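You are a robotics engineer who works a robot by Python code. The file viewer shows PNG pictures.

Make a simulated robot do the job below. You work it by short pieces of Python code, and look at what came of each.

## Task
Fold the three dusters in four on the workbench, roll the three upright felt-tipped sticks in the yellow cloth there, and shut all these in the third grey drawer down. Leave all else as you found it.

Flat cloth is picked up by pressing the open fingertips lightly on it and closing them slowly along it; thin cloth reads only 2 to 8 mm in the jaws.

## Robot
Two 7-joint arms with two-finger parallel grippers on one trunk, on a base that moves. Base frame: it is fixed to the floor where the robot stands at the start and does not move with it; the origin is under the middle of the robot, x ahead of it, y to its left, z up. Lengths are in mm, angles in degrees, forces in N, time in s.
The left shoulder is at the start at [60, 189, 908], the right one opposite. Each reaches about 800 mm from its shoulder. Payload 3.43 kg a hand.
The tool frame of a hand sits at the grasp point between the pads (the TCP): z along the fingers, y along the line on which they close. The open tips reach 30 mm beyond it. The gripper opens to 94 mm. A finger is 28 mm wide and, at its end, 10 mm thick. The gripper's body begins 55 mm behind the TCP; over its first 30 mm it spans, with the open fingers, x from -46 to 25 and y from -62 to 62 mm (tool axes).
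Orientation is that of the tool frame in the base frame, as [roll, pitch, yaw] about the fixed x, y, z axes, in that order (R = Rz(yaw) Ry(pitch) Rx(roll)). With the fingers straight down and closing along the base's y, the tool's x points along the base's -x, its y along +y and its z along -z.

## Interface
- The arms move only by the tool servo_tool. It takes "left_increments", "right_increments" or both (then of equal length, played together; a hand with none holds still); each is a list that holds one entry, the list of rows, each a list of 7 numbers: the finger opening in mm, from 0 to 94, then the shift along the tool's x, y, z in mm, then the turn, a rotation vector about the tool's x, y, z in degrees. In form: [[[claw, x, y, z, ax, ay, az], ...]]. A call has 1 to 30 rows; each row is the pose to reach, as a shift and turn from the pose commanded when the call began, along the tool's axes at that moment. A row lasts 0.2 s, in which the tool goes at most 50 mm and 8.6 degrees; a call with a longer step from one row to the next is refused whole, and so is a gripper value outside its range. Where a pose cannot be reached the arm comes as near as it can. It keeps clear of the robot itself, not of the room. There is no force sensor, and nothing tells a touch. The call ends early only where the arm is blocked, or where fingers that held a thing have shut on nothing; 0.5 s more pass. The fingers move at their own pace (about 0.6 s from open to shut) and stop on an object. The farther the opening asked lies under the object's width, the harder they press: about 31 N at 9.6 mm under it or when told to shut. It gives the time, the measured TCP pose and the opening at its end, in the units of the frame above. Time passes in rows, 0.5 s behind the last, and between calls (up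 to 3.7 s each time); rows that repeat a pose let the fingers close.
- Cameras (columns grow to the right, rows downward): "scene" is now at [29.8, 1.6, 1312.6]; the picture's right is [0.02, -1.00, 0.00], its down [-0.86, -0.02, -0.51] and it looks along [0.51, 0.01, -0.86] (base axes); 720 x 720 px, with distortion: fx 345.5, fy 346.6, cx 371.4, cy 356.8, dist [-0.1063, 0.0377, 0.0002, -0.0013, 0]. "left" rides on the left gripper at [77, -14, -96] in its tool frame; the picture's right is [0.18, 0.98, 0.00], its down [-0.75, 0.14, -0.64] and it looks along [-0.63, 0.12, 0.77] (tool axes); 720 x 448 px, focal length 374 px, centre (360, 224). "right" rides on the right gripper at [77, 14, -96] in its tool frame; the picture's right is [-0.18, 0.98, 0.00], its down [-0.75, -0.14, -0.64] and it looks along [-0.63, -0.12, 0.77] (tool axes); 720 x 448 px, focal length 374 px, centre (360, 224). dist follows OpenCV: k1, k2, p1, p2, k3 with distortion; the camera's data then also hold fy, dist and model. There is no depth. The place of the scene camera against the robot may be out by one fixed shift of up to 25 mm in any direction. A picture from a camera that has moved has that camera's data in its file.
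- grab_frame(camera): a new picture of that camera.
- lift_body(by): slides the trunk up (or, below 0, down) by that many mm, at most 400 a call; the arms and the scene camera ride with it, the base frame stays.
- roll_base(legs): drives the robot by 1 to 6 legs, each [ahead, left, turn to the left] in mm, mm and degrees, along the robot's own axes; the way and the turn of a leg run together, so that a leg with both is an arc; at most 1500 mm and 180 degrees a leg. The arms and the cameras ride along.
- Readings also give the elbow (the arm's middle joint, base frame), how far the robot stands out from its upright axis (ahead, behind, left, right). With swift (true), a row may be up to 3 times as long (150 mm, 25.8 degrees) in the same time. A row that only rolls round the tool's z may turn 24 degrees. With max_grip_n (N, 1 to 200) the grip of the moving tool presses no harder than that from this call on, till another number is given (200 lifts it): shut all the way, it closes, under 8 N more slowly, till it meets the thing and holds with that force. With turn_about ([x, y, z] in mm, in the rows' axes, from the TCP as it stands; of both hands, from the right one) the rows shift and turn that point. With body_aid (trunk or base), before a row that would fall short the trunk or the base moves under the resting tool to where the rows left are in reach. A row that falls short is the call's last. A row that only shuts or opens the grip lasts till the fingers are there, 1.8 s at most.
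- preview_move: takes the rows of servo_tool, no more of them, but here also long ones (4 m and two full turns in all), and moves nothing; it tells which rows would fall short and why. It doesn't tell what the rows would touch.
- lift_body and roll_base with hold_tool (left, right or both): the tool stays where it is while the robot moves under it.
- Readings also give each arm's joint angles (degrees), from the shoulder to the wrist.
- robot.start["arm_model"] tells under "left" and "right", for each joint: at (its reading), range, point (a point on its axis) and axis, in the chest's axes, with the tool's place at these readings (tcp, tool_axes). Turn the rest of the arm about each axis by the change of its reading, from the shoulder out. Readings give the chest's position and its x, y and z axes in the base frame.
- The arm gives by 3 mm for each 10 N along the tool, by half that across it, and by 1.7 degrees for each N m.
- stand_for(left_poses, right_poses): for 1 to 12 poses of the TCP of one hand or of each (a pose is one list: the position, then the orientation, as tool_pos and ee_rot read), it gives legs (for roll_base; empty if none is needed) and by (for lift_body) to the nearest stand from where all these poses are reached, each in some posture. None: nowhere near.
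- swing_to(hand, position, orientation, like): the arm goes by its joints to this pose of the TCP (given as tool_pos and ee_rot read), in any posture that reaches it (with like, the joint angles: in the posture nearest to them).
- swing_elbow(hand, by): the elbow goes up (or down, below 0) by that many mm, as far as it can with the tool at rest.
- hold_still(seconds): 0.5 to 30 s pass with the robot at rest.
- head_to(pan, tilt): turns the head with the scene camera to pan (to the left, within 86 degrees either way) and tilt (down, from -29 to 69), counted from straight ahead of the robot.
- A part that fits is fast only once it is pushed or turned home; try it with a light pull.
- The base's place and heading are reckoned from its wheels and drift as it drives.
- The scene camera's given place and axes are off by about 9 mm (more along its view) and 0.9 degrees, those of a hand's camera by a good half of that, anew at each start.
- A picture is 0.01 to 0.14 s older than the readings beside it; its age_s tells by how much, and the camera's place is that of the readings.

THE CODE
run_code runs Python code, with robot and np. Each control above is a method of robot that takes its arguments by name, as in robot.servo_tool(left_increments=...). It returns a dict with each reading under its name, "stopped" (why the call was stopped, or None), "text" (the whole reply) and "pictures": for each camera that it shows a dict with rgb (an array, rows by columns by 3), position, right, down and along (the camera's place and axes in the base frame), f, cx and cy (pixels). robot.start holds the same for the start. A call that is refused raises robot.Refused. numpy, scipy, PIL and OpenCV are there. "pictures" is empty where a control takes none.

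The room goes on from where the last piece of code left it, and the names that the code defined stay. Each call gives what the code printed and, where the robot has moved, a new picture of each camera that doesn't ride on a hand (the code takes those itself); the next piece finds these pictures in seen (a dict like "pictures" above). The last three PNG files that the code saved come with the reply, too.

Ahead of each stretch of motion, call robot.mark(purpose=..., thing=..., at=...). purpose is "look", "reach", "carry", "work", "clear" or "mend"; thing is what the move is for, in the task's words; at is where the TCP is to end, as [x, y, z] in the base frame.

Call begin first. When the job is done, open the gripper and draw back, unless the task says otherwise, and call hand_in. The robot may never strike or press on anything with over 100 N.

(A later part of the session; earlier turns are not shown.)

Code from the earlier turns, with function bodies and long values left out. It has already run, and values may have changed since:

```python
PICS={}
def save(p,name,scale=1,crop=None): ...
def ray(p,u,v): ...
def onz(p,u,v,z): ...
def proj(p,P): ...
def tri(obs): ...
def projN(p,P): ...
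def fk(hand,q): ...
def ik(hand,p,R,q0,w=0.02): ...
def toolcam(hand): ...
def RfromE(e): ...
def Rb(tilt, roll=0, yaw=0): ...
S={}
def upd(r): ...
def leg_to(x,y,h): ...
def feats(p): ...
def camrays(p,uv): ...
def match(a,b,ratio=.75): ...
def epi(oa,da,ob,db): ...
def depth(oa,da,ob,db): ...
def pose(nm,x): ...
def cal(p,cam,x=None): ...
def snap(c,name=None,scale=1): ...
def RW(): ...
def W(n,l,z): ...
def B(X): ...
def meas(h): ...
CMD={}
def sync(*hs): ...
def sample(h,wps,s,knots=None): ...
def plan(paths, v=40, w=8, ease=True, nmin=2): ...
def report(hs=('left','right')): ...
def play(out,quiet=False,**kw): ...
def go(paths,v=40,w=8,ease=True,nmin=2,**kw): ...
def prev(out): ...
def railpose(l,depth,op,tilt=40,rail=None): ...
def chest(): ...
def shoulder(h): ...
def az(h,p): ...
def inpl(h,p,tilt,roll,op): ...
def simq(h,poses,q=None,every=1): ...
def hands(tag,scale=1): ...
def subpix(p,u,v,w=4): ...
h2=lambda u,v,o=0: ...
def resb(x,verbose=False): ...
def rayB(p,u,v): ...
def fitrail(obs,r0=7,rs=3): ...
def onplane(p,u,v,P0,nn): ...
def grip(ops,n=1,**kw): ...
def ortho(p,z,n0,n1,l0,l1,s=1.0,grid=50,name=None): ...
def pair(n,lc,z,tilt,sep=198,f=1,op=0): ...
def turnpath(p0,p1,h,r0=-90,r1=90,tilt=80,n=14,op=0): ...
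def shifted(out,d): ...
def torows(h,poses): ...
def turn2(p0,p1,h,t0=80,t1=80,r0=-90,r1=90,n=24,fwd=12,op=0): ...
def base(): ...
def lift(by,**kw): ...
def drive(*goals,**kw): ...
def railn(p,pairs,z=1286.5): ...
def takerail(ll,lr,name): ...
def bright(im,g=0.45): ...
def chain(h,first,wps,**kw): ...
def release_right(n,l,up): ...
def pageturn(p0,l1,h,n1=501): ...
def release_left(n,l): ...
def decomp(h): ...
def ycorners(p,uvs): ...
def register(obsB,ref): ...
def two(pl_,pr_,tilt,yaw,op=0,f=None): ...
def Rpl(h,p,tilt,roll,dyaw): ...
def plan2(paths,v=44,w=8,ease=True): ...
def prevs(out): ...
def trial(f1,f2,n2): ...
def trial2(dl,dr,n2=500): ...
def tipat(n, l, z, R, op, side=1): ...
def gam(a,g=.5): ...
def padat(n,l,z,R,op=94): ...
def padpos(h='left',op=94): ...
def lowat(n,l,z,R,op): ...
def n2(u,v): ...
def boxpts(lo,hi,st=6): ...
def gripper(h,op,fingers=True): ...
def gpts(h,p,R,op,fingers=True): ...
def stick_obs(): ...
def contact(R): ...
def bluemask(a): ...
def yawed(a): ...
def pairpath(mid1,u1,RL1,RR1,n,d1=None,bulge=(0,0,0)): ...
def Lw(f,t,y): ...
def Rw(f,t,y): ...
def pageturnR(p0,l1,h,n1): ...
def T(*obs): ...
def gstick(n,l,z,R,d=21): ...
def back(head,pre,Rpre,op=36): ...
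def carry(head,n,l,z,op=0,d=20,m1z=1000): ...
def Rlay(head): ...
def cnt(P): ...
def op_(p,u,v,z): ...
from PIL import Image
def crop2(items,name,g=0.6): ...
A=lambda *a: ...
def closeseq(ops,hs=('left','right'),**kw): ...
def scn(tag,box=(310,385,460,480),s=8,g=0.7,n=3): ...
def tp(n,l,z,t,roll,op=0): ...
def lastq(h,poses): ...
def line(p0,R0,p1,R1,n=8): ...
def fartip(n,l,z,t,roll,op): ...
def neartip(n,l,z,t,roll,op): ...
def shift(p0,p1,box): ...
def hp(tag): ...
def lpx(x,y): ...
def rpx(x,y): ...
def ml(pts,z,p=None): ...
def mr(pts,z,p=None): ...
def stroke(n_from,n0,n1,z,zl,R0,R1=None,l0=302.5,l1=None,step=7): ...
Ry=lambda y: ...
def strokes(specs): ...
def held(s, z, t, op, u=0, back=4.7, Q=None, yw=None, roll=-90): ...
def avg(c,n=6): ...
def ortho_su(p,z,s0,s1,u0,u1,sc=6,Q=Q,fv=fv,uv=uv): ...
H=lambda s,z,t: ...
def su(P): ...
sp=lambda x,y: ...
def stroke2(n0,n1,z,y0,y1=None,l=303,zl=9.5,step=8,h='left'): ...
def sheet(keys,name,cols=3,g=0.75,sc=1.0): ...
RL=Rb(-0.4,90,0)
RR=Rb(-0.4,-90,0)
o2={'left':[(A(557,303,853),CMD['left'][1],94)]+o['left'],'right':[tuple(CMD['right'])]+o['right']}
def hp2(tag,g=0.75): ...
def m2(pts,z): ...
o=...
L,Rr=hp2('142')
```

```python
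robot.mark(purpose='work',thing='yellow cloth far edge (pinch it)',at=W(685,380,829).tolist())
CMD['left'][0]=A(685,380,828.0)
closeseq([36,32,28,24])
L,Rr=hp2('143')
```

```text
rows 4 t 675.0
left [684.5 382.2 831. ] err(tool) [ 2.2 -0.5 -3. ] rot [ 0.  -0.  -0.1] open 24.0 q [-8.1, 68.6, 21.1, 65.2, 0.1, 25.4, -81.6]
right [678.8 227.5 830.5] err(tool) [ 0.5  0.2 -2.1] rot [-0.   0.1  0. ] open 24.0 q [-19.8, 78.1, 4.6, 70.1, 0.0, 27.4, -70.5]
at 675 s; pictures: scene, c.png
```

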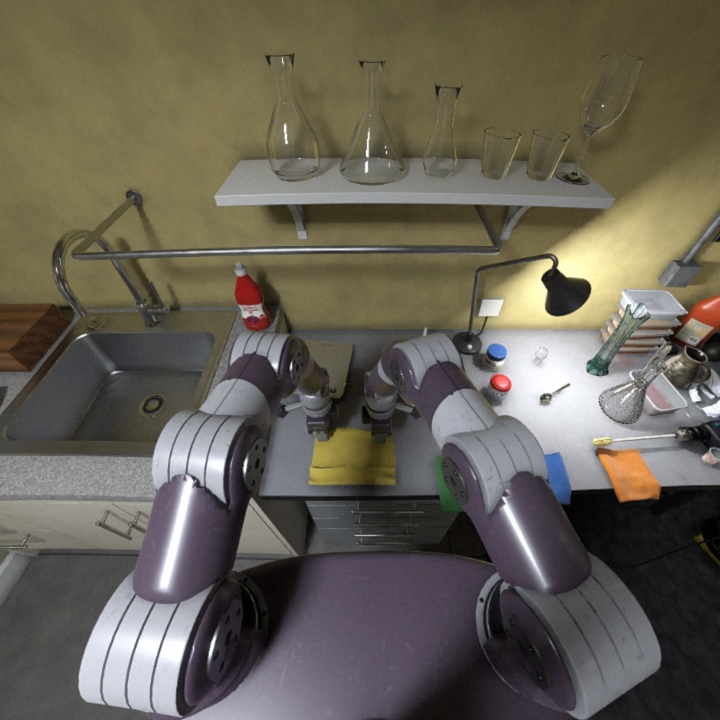

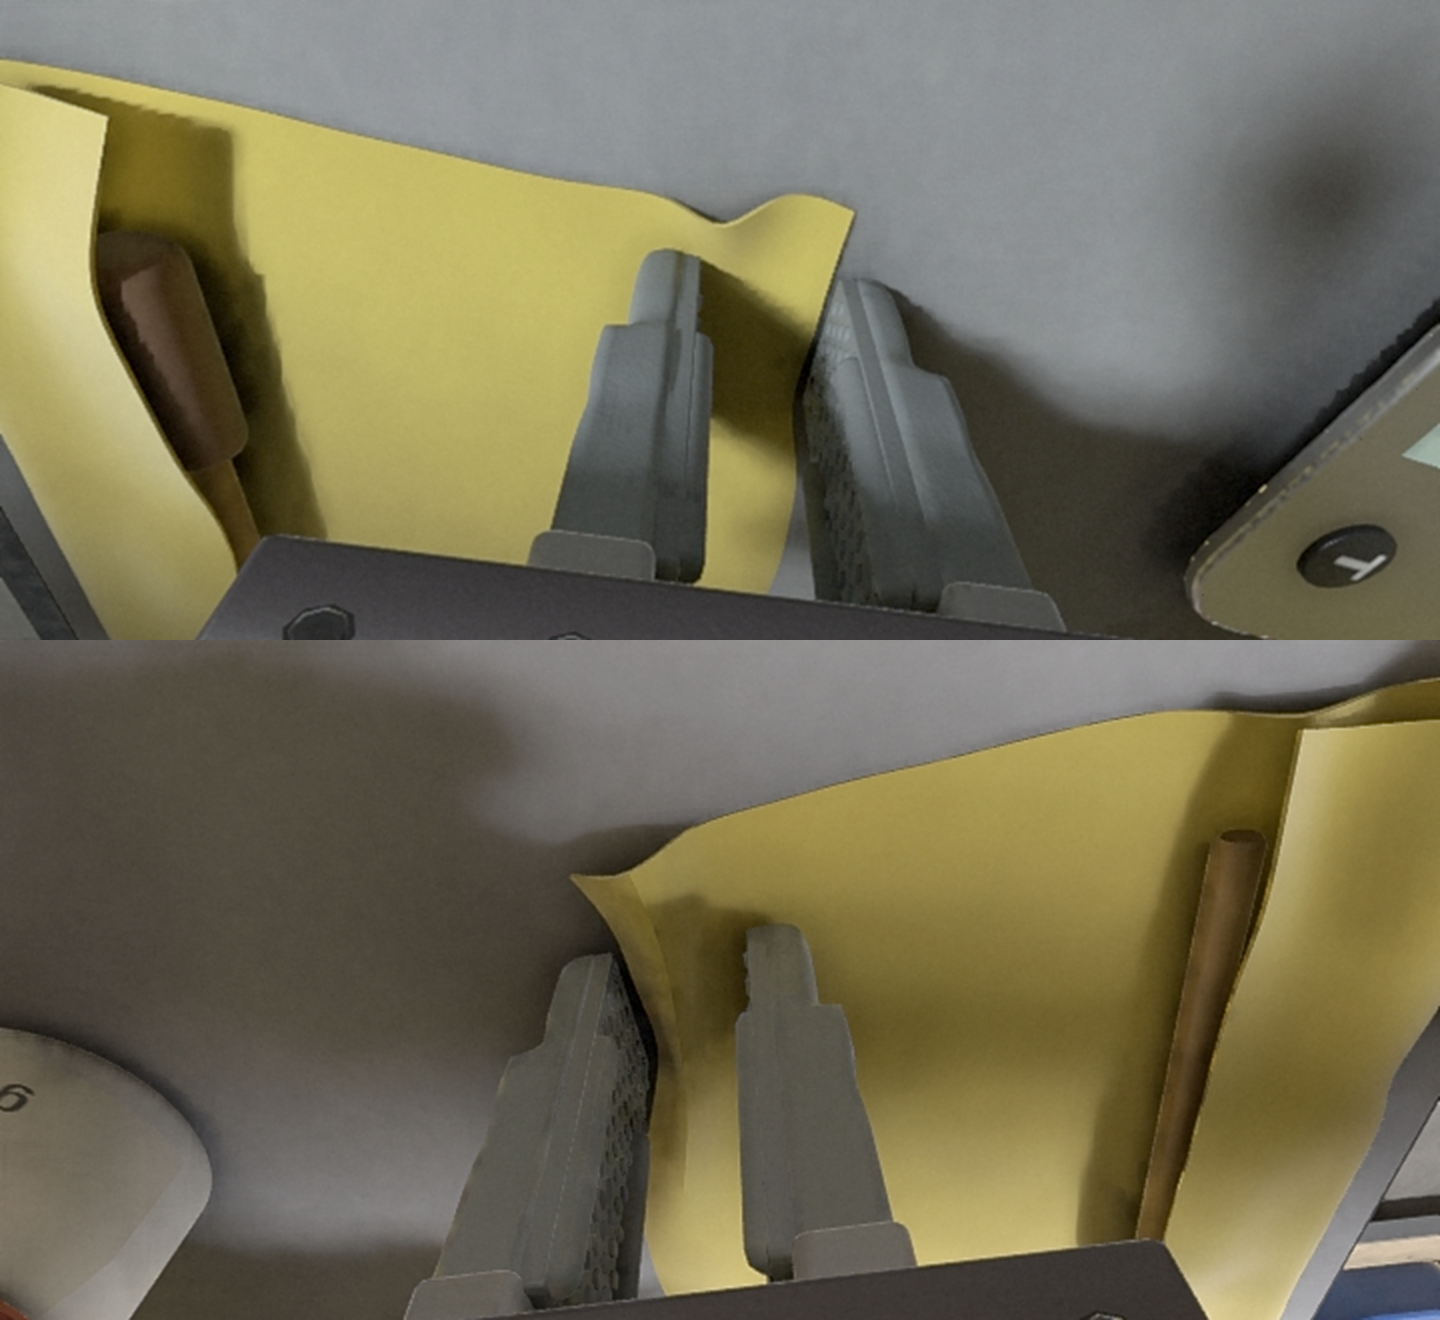

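```python
RL2=Rb(0.8,90,0)
o={'left':[(A(684.6,380,828),RL2,op) for op in (24,21,18,15)],'right':[(A(679,228,828.4),RR,op) for op in (24,21,18,15)]}
play(o)
L,Rr=hp2('144')
```

```text
rows 4 t 686.3
left [683.9 381.8 831.3] err(tool) [ 1.8 -0.7 -3.3] rot [ 0.   0.1 -0.3] open 14.4 q [-8.2, 67.7, 21.9, 66.2, -0.6, 23.4, -80.6]
right [678.8 227.9 830.5] err(tool) [ 0.1  0.2 -2.1] rot [0.1 0.1 0. ] open 15.2 q [-19.9, 78.1, 4.7, 70.1, -0.1, 27.4, -70.3]
at 686 s; pictures: scene, c.png
```

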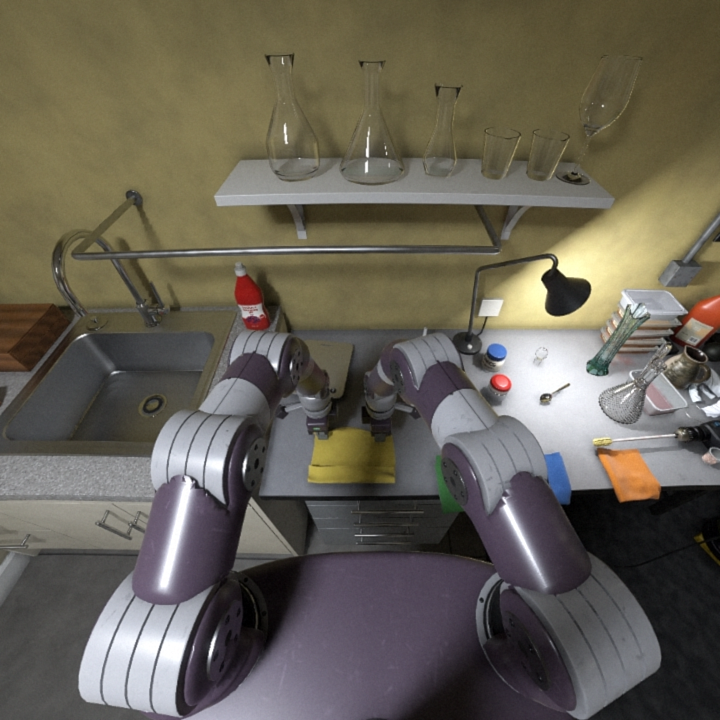

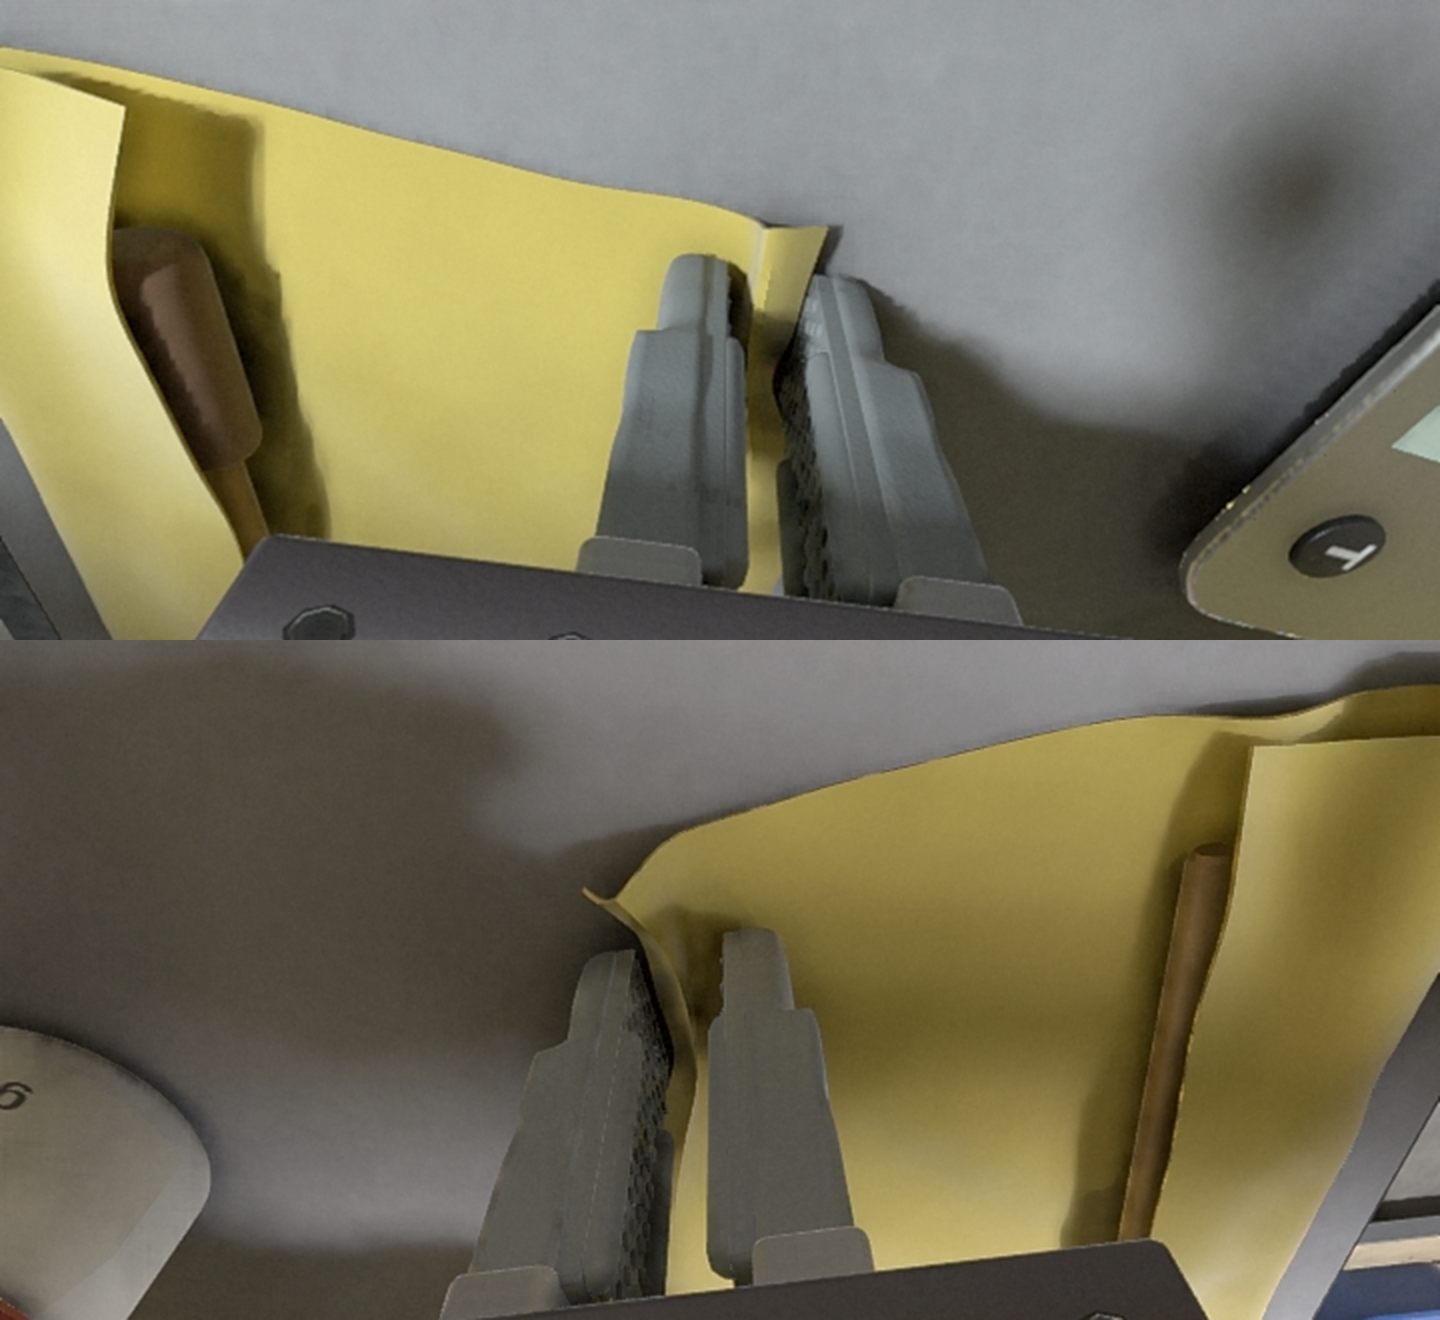

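```python
closeseq([12,0,0])
L,Rr=hp2('145'); p=scn('145',box=(295,410,415,500),s=9)
print(S['left_opening'],S['right_opening'])
```

```text
rows 3 t 696.7
left [683.9 382.  831.2] err(tool) [ 2.  -0.6 -3.2] rot [-0.2  0.1  0. ] open 2.4 q [-8.3, 67.4, 22.1, 66.4, -0.8, 22.9, -80.7]
right [679.2 227.6 830.6] err(tool) [ 0.4 -0.2 -2.2] rot [-0.   0.1  0. ] open 2.0 q [-19.8, 78.0, 4.7, 70.1, 0.1, 27.4, -70.5]
2.4 2.0
at 697 s; pictures: scene, c.png, sc.png
```

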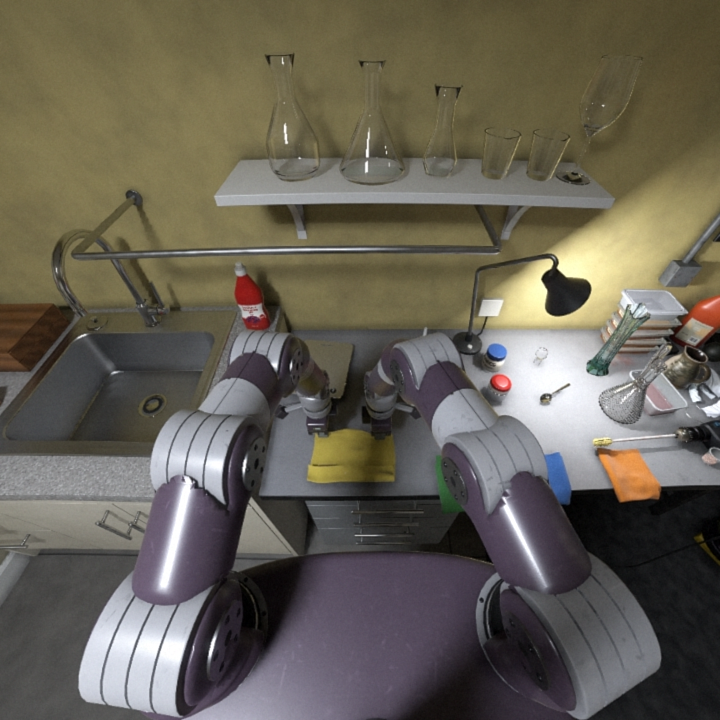

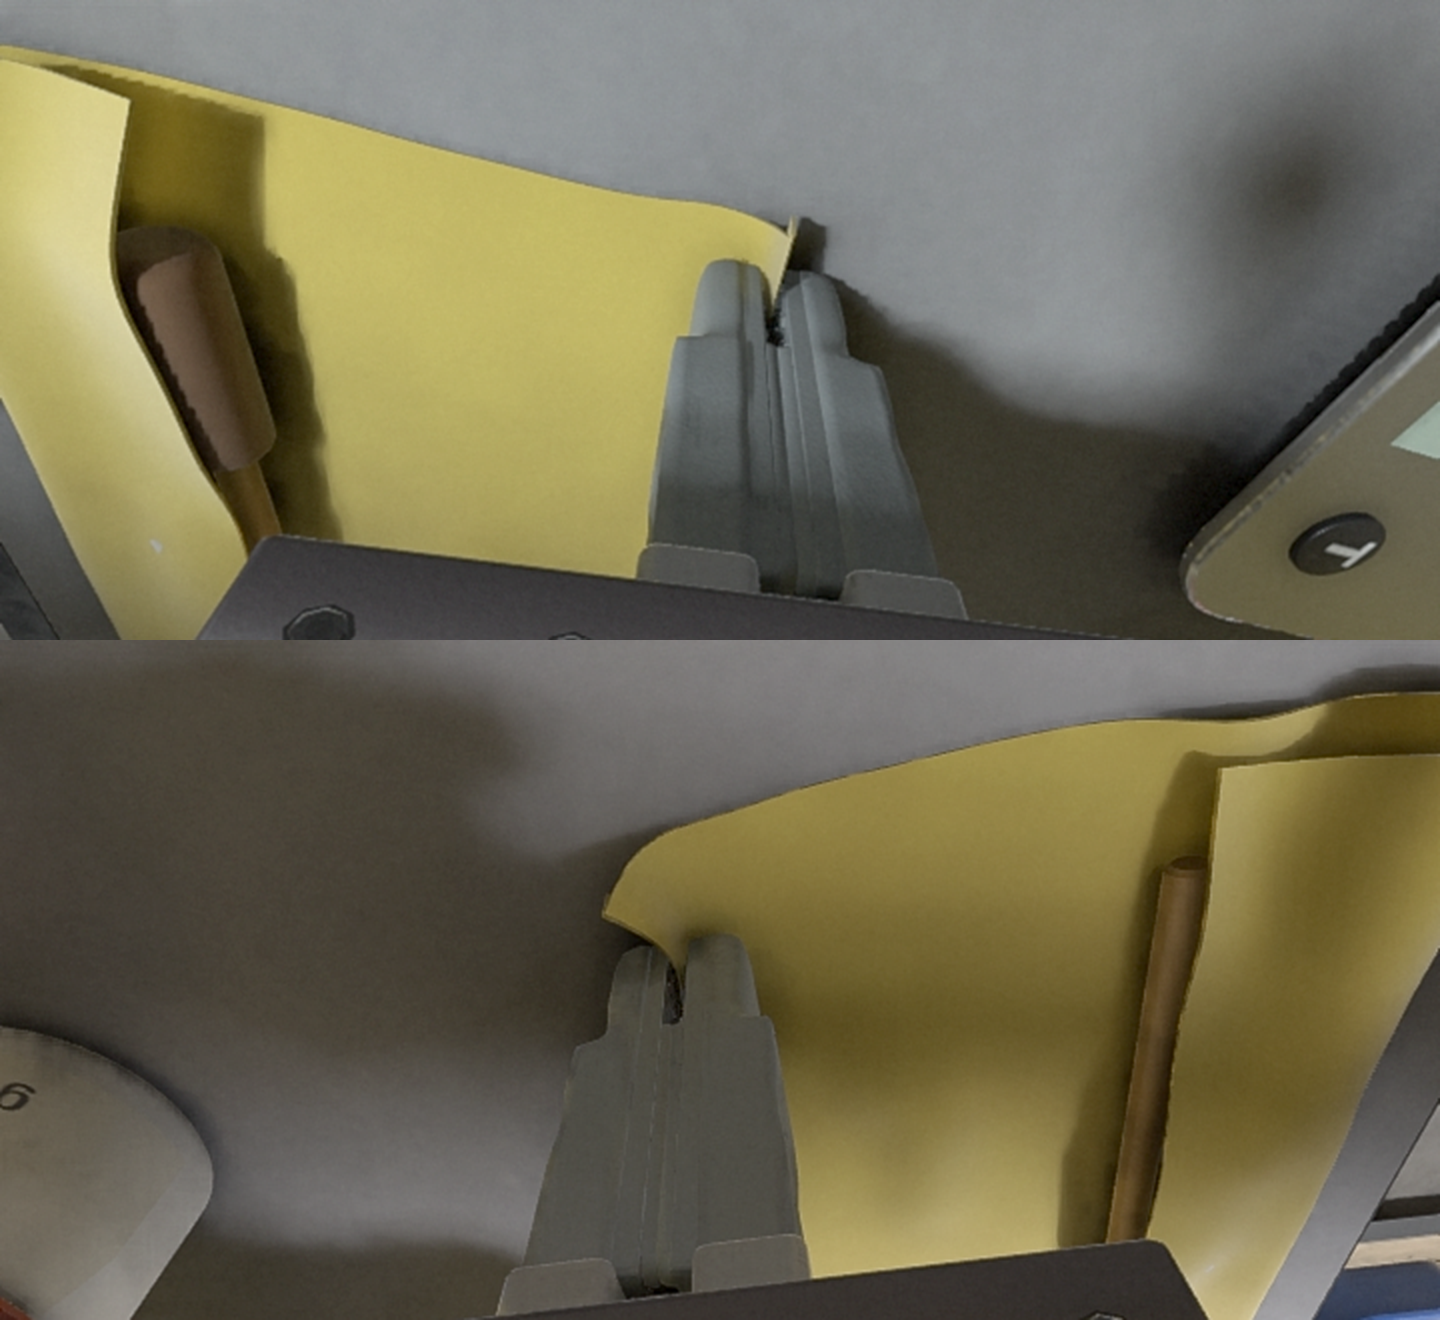

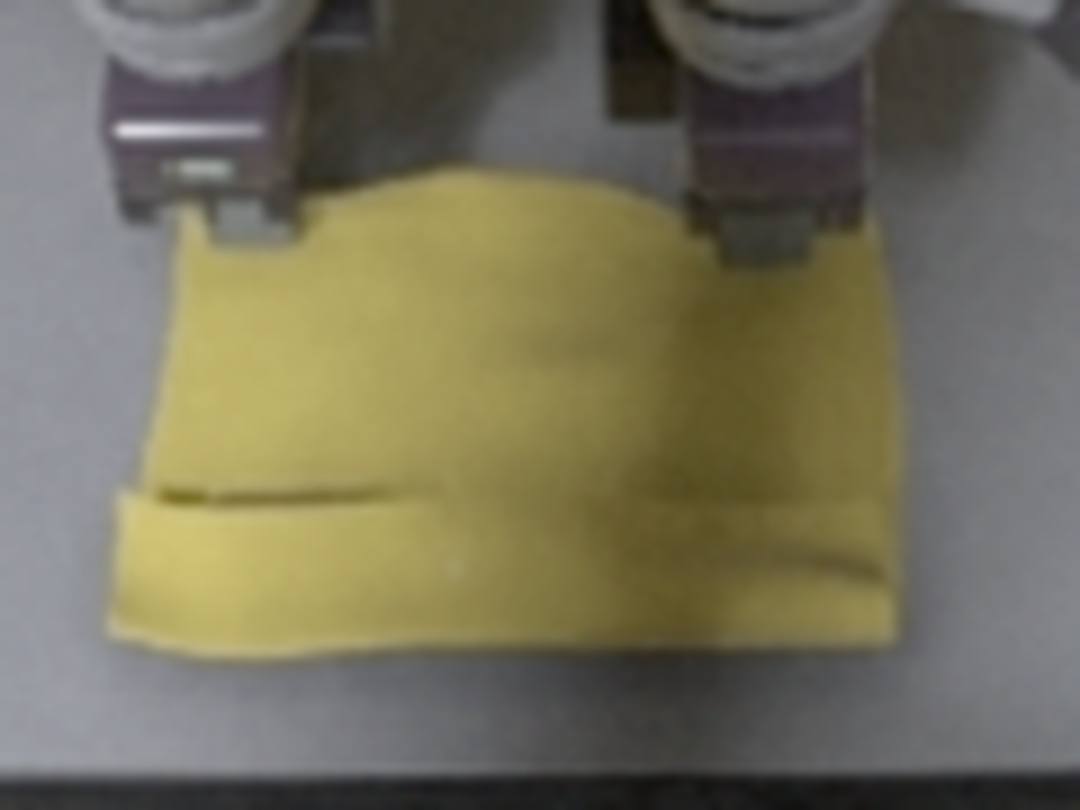

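```python
print('brown head',m2([(175,240),(240,460)],814), 'shaft',m2([(258,520)],812),m2([(1185,868),(1130,1220)],810))
print('white',m2([(155,547),(1208,1270)],823))
print('flap edge',m2([(129,100),(113,270),(245,540),(1220,770),(1185,1000),(1150,1230)],822))
print('rear',m2([(0,400),(60,520),(118,635),(1439,1000),(1350,1150),(1255,1315)],812))
im=ortho(p,812,500,760,160,450,s=3.5,grid=20); Image.fromarray(gam(im,0.7)).save('o.png')
```

```text
brown head [[585.9, 388.4], [585.5, 339.8]] shaft [[584.0, 319.8]] [[591.7, 214.1], [585.5, 308.7]]
white [[568.6, 320.2], [572.3, 314.1]]
flap edge [[590.8, 413.4], [580.3, 386.0], [586.9, 324.5], [596.9, 193.0], [593.5, 232.4], [588.0, 296.9]]
rear [[541.7, 346.1], [540.6, 312.1], [539.3, 268.8], [539.7, 250.1], [542.0, 290.6], [544.9, 357.0]]
at 697 s; pictures: o.png
```

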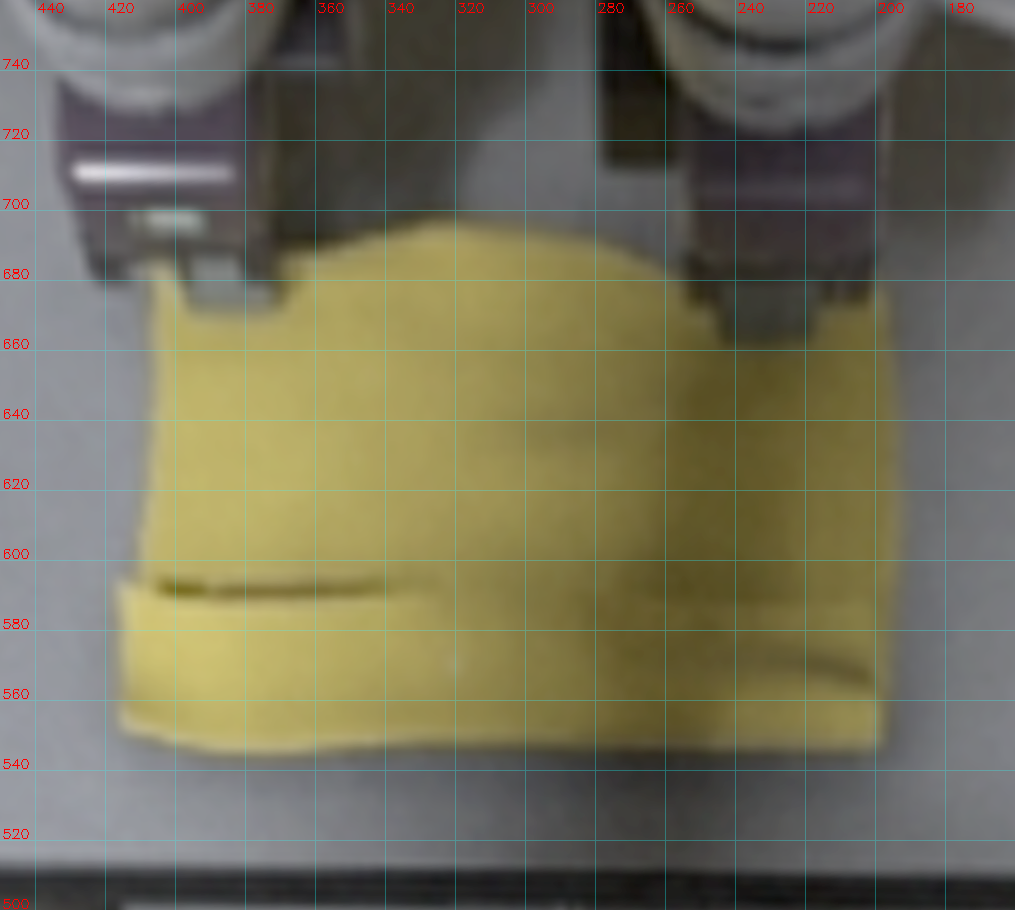

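```python
def inv(phi,nb,s,extra=0,r=9.3,zc=813.7):
    a=np.radians(phi); Lf=s-r*a+extra
    return nb+r*np.sin(a)+Lf*np.cos(a), zc-r*np.cos(a)+Lf*np.sin(a)
nb=607.5
spec=[(25,-2,-1),(50,-4,-2),(75,-5,-3),(100,-5,-4),(125,-3,-6),(145,-1,-7)]
paths={'left':[tp(686,380,808,0.5,90),tp(704,380,812,0,90)],'right':[tp(681,228,808,-0.4,-90),tp(699,228,812,0,-90)]}
for phi,ex,t in spec:
    n,z=inv(phi,nb,98.5,ex); paths['left'].append(tp(n,380,z,t,90))
    n,z=inv(phi,nb,93,ex); paths['right'].append(tp(n,228,z,t,-90))
o=plan(paths,v=16,w=8)
print([np.round(x[0]).tolist() for x in paths['left']])
simq('left',o['left'],every=4); simq('right',o['right'],every=4)
q=simq('left',[tp(528,380,823,-10,90),tp(528,380,808,-10,90)],q=np.array([-8,50,25,90,0,12,-80.]))
q=simq('right',[tp(533,228,823,-10,-90)],q=np.array([-25,60,5,90,0,12,-70.]))
print(prevs(o))
```

```text
[[686.0, 380.0, 834.0], [704.0, 380.0, 838.0], [696.0, 380.0, 870.0], [671.0, 380.0, 900.0], [639.0, 380.0, 916.0], [605.0, 380.0, 917.0], [575.0, 380.0, 906.0], [556.0, 380.0, 889.0]]
left 0 [686. 380. 834.] [ -8  68  21  65   0  25 -81] 0.0
left 4 [692. 380. 876.] [ -8  63  20  68   0  30 -82] 0.0
left 8 [643. 380. 915.] [ -9  50  25  82   1  26 -82] 0.0
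left 12 [582. 380. 910.] [-10  44  30  92   3  20 -82] 0.0
left 15 [556. 380. 889.] [-11  45  33  93   5  16 -84] 0.0
right 0 [681. 228. 834.] [-20  78   4  69   0  28 -71] 0.0
right 4 [688. 228. 874.] [-19  73   3  72   1  32 -72] 0.0
right 8 [642. 228. 910.] [-21  62   7  86   2  28 -71] 0.0
right 12 [585. 228. 905.] [-23  57  11  96   6  22 -72] 0.0
right 15 [560. 228. 886.] [-25  58  13  97   9  18 -75] 0.0
left 0 [533. 380. 848.] [-11  54  31  92   9  13 -87] 0.0
left 1 [533. 380. 833.] [-11  56  31  90   9  12 -88] 0.0
right 0 [538. 228. 848.] [-25  64  13  96  15  17 -80] 0.0
every row is in reach
at 697 s; pictures: scene
```

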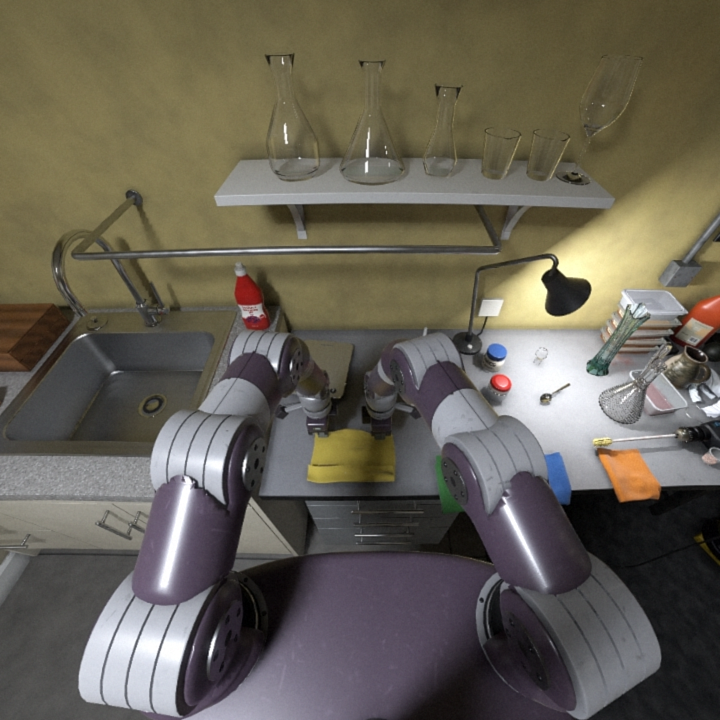

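```python
robot.mark(purpose='work',thing='yellow cloth (wrap it round the sticks)',at=W(605,380,917).tolist())
o=plan({h:w[:6] for h,w in paths.items()},v=12,w=8)
play(o)
L,Rr=hp2('146'); p=scn('146',box=(295,410,415,500),s=9)
print(S['left_opening'],S['right_opening'])
```

```text
rows 16 t 700.4
left [604.6 382.3 918.7] err(tool) [ 2.3 -0.6 -1.6] rot [-0.  -0.1 -0.1] open 2.4 q [-9.5, 45.7, 25.4, 92.3, 2.2, 20.5, -82.2]
right [604.9 227.3 911.8] err(tool) [ 0.7  1.2 -0.1] rot [ 0.2 -0.   0.1] open 2.0 q [-22.6, 54.7, 14.0, 91.9, 3.8, 22.9, -71.1]
2.4 2.0
at 700 s; pictures: scene, c.png, sc.png
```

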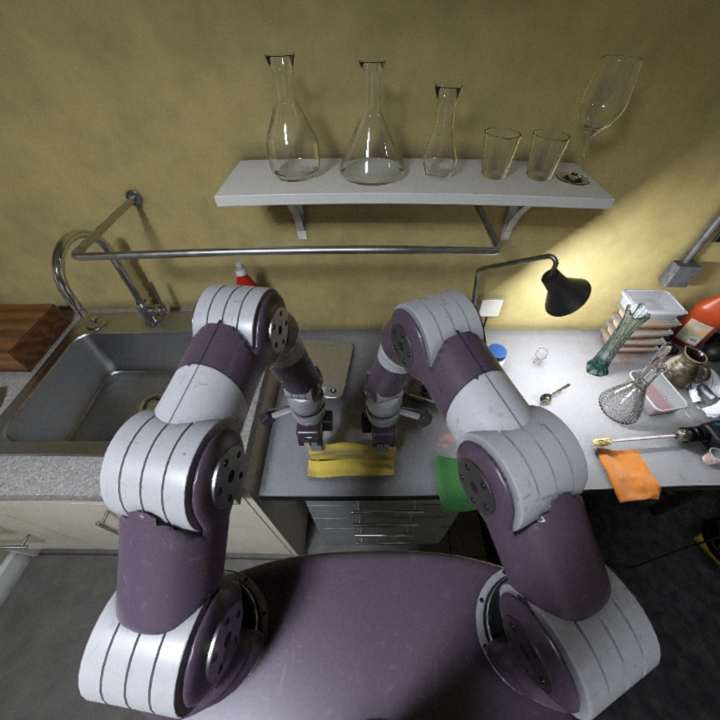

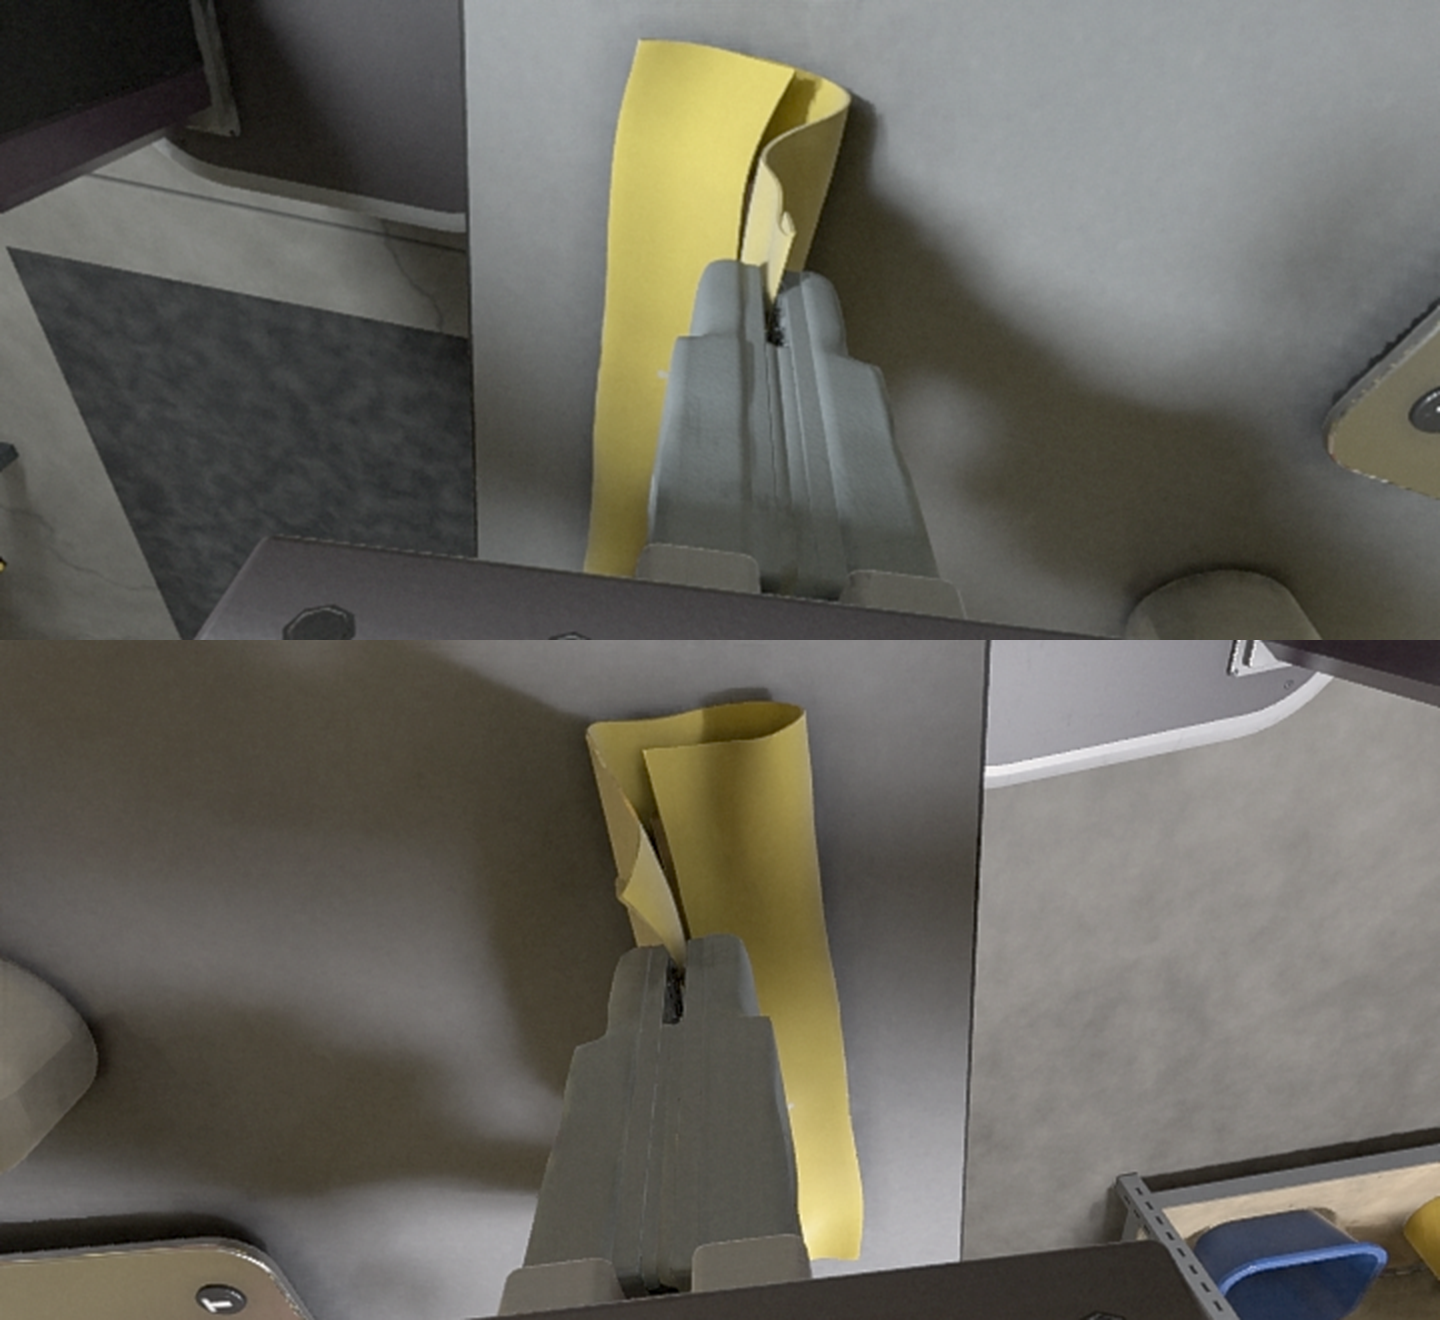

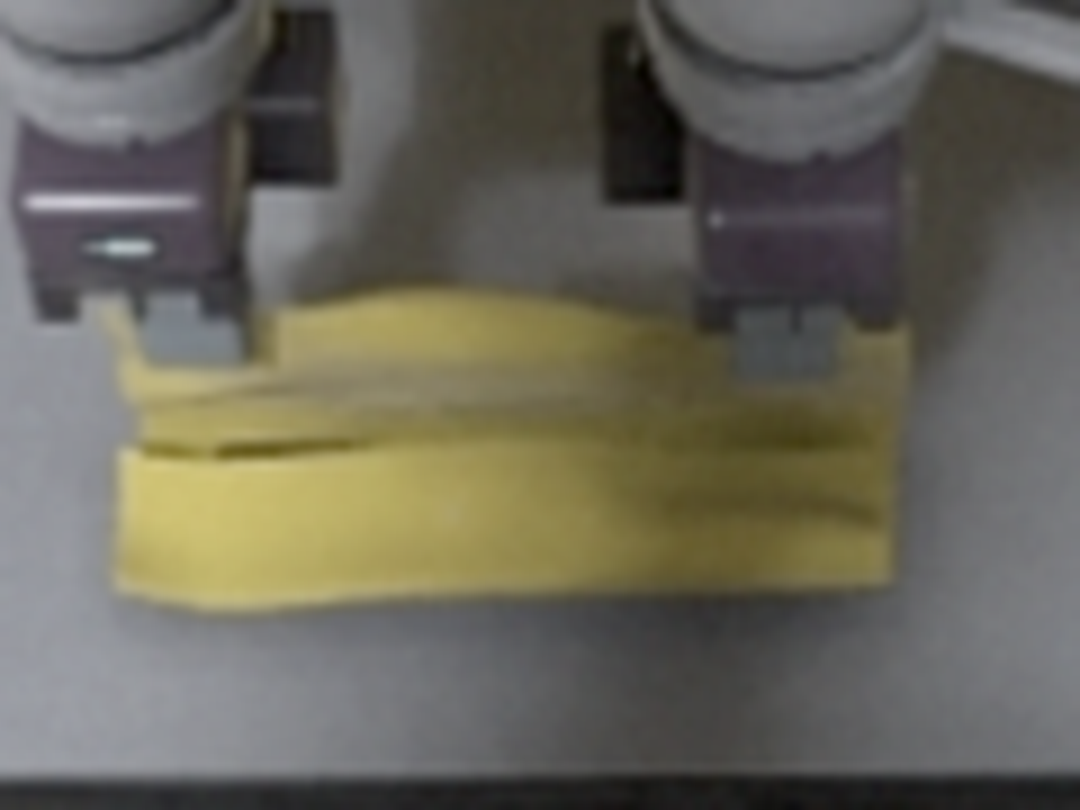

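```python
print('white',m2([(662,375),(790,1106)],823))
print('flap edge',m2([(795,68),(750,180),(738,255),(643,750),(680,930)],820))
print('rear',m2([(640,42),(610,200),(598,400),(585,565),(803,708),(825,930),(862,1200)],812))
print('front',m2([(850,95),(806,265),(588,735),(637,940)],811))
print('bench',m2([(465,100),(477,550),(985,780),(962,1250)],804))
```

```text
white [[582.9, 319.9], [585.9, 317.0]]
flap edge [[602.8, 413.9], [597.7, 385.1], [598.7, 363.6], [605.7, 197.5], [607.7, 246.0]]
rear [[563.9, 410.3], [559.9, 368.3], [561.8, 296.7], [562.9, 209.2], [565.7, 198.3], [566.3, 260.1], [563.5, 385.1]]
front [[618.5, 408.5], [619.3, 360.6], [618.7, 193.7], [621.5, 251.1]]
bench [[516.3, 384.6], [514.3, 196.5], [517.2, 228.9], [519.3, 442.4]]
at 700 s; pictures: none, as the robot has not moved
```

```python
nb=600
paths={'left':[],'right':[]}
for phi,ex,t in [(122,-1,-6),(142,1.5,-8),(158,4,-10)]:
    n,z=inv(phi,nb,99.5,ex); paths['left'].append(tp(n,380,z-1,t,90))
    n,z=inv(phi,nb,94,ex); paths['right'].append(tp(n,228,z,t,-90))
print([np.round(x[0]).tolist() for x in paths['left']])
o=plan(paths,v=12,w=8)
simq('left',o['left'],every=4); simq('right',o['right'],every=4)
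robot.mark(purpose='work',thing='yellow cloth (wrap it round the sticks)',at=W(*paths['left'][-1][0]).tolist())
play(o)
L,Rr=hp2('147'); p=scn('147',box=(295,420,415,510),s=9)
print(S['left_opening'],S['right_opening'])
```

```text
[[569.0, 380.0, 910.0], [548.0, 380.0, 893.0], [536.0, 380.0, 876.0]]
left 0 [601. 380. 917.] [-10  46  25  92   2  20 -82] 0.0
left 4 [564. 380. 908.] [-11  44  28  96   4  17 -83] 0.0
left 8 [538. 380. 879.] [-11  48  31  96   7  15 -86] 0.0
left 9 [536. 380. 876.] [-11  49  31  95   7  15 -86] 0.0
right 0 [602. 228. 912.] [-23  55  14  92   4  23 -71] 0.0
right 4 [567. 228. 904.] [-24  53  16  96   8  20 -73] 0.0
right 8 [543. 228. 878.] [-25  56  18  95  12  19 -77] 0.0
right 9 [541. 228. 875.] [-25  57  18  95  13  19 -78] 0.0
rows 10 t 702.8
left [535.6 382.2 877.4] err(tool) [ 2.2 -0.6 -1.5] rot [-0.2 -0.1 -0.2] open 2.4 q [-10.8, 47.8, 31.3, 95.8, 7.7, 14.8, -86.4]
right [539.3 228.  873.8] err(tool) [-0.   1.6  1.2] rot [0.3 0.2 0.1] open 2.0 q [-25.4, 56.3, 19.1, 95.1, 12.3, 18.6, -76.7]
2.4 2.0
at 703 s; pictures: scene, c.png, sc.png
```

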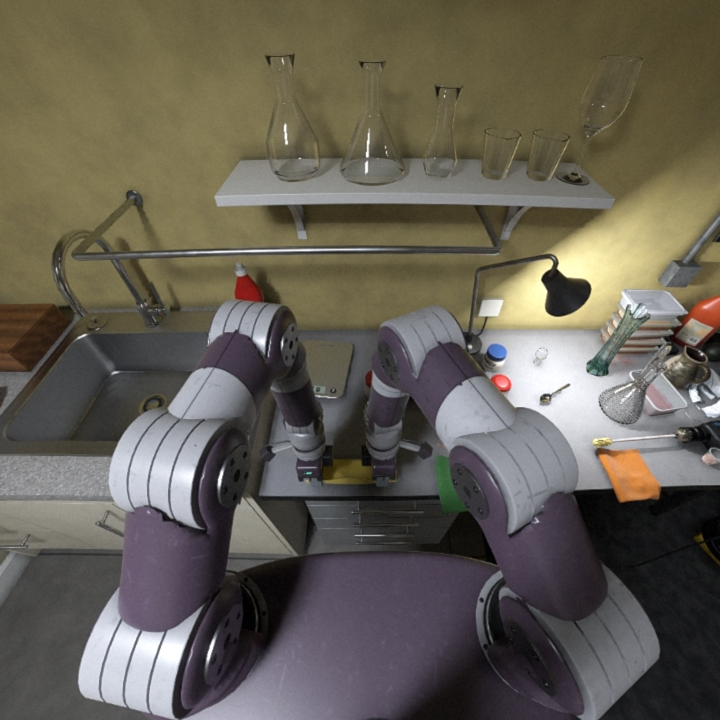

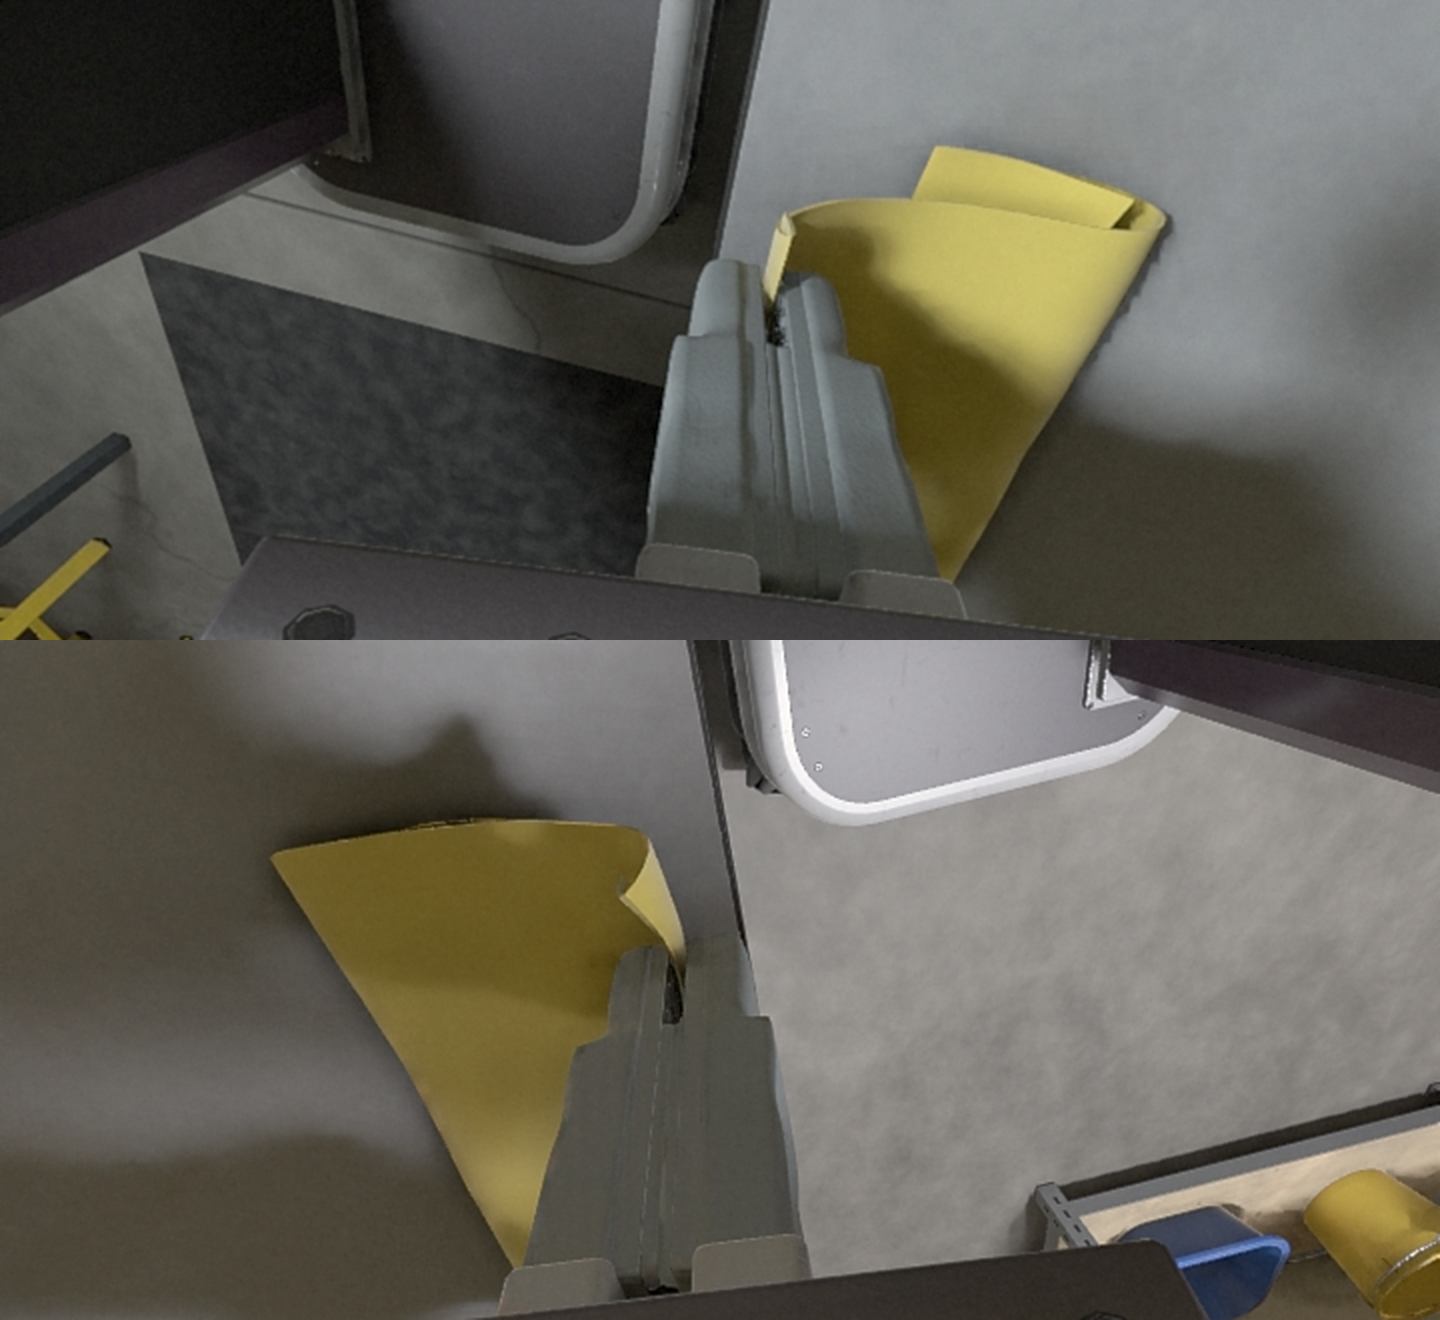

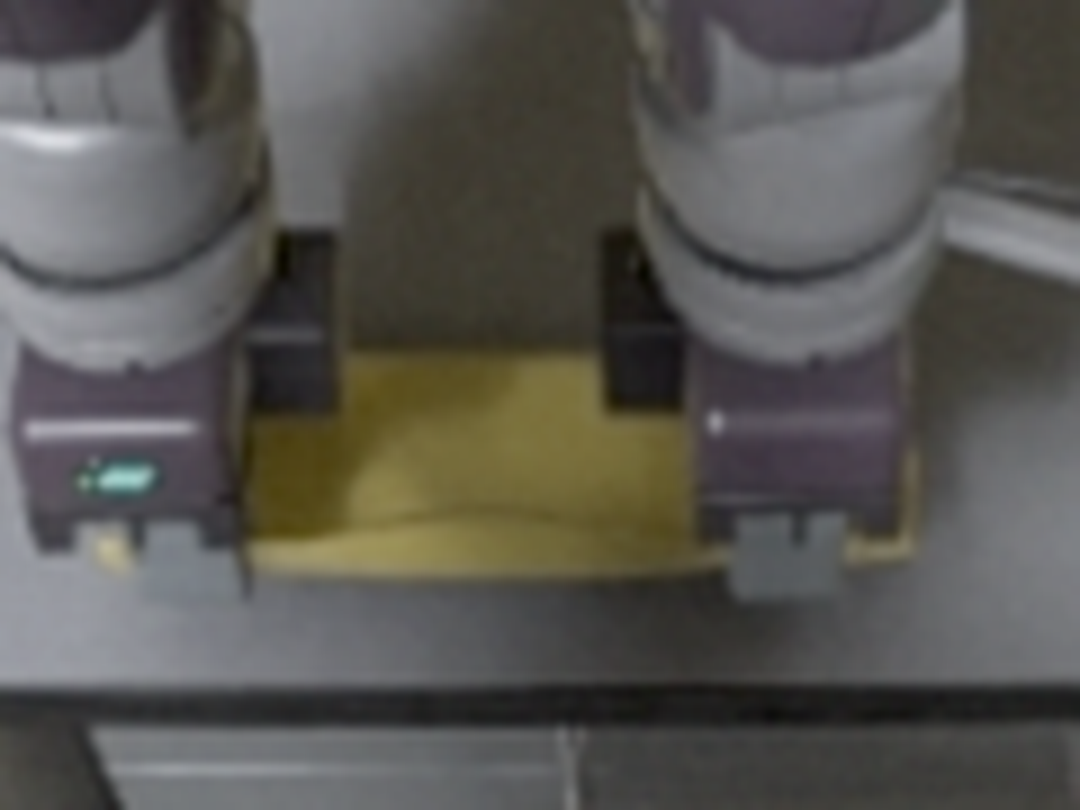

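```python
print('flap edge',m2([(1133,198)],820),'rear',m2([(937,147),(915,195)],812))
for z in (808,813,818):
    print(z,'front',m2([(1166,222),(1100,340),(1020,465),(955,580),(272,858),(340,960),(420,1090),(515,1262)],z))
print('bench',m2([(768,10),(722,250),(690,645),(740,920)],804))
im=ortho(p,815,500,700,160,450,s=3.5,grid=20); Image.fromarray(gam(im,0.7)).save('o.png')
```

```text
flap edge [[596.4, 414.7]] rear [[557.9, 413.0], [557.0, 402.4]]
808 front [[609.9, 408.4], [610.7, 378.7], [609.4, 337.7], [610.1, 288.8], [611.7, 193.8], [610.4, 218.9], [609.9, 259.1], [612.0, 334.0]]
813 front [[607.7, 409.8], [608.5, 381.0], [607.2, 341.2], [607.9, 293.7], [609.4, 192.4], [608.1, 216.8], [607.6, 255.8], [609.7, 328.4]]
818 front [[605.5, 411.3], [606.3, 383.3], [605.0, 344.7], [605.7, 298.7], [607.1, 191.0], [605.9, 214.6], [605.4, 252.4], [607.5, 322.8]]
bench [[517.1, 428.5], [517.3, 375.3], [517.3, 175.7], [517.8, 236.9]]
at 703 s; pictures: o.png
```

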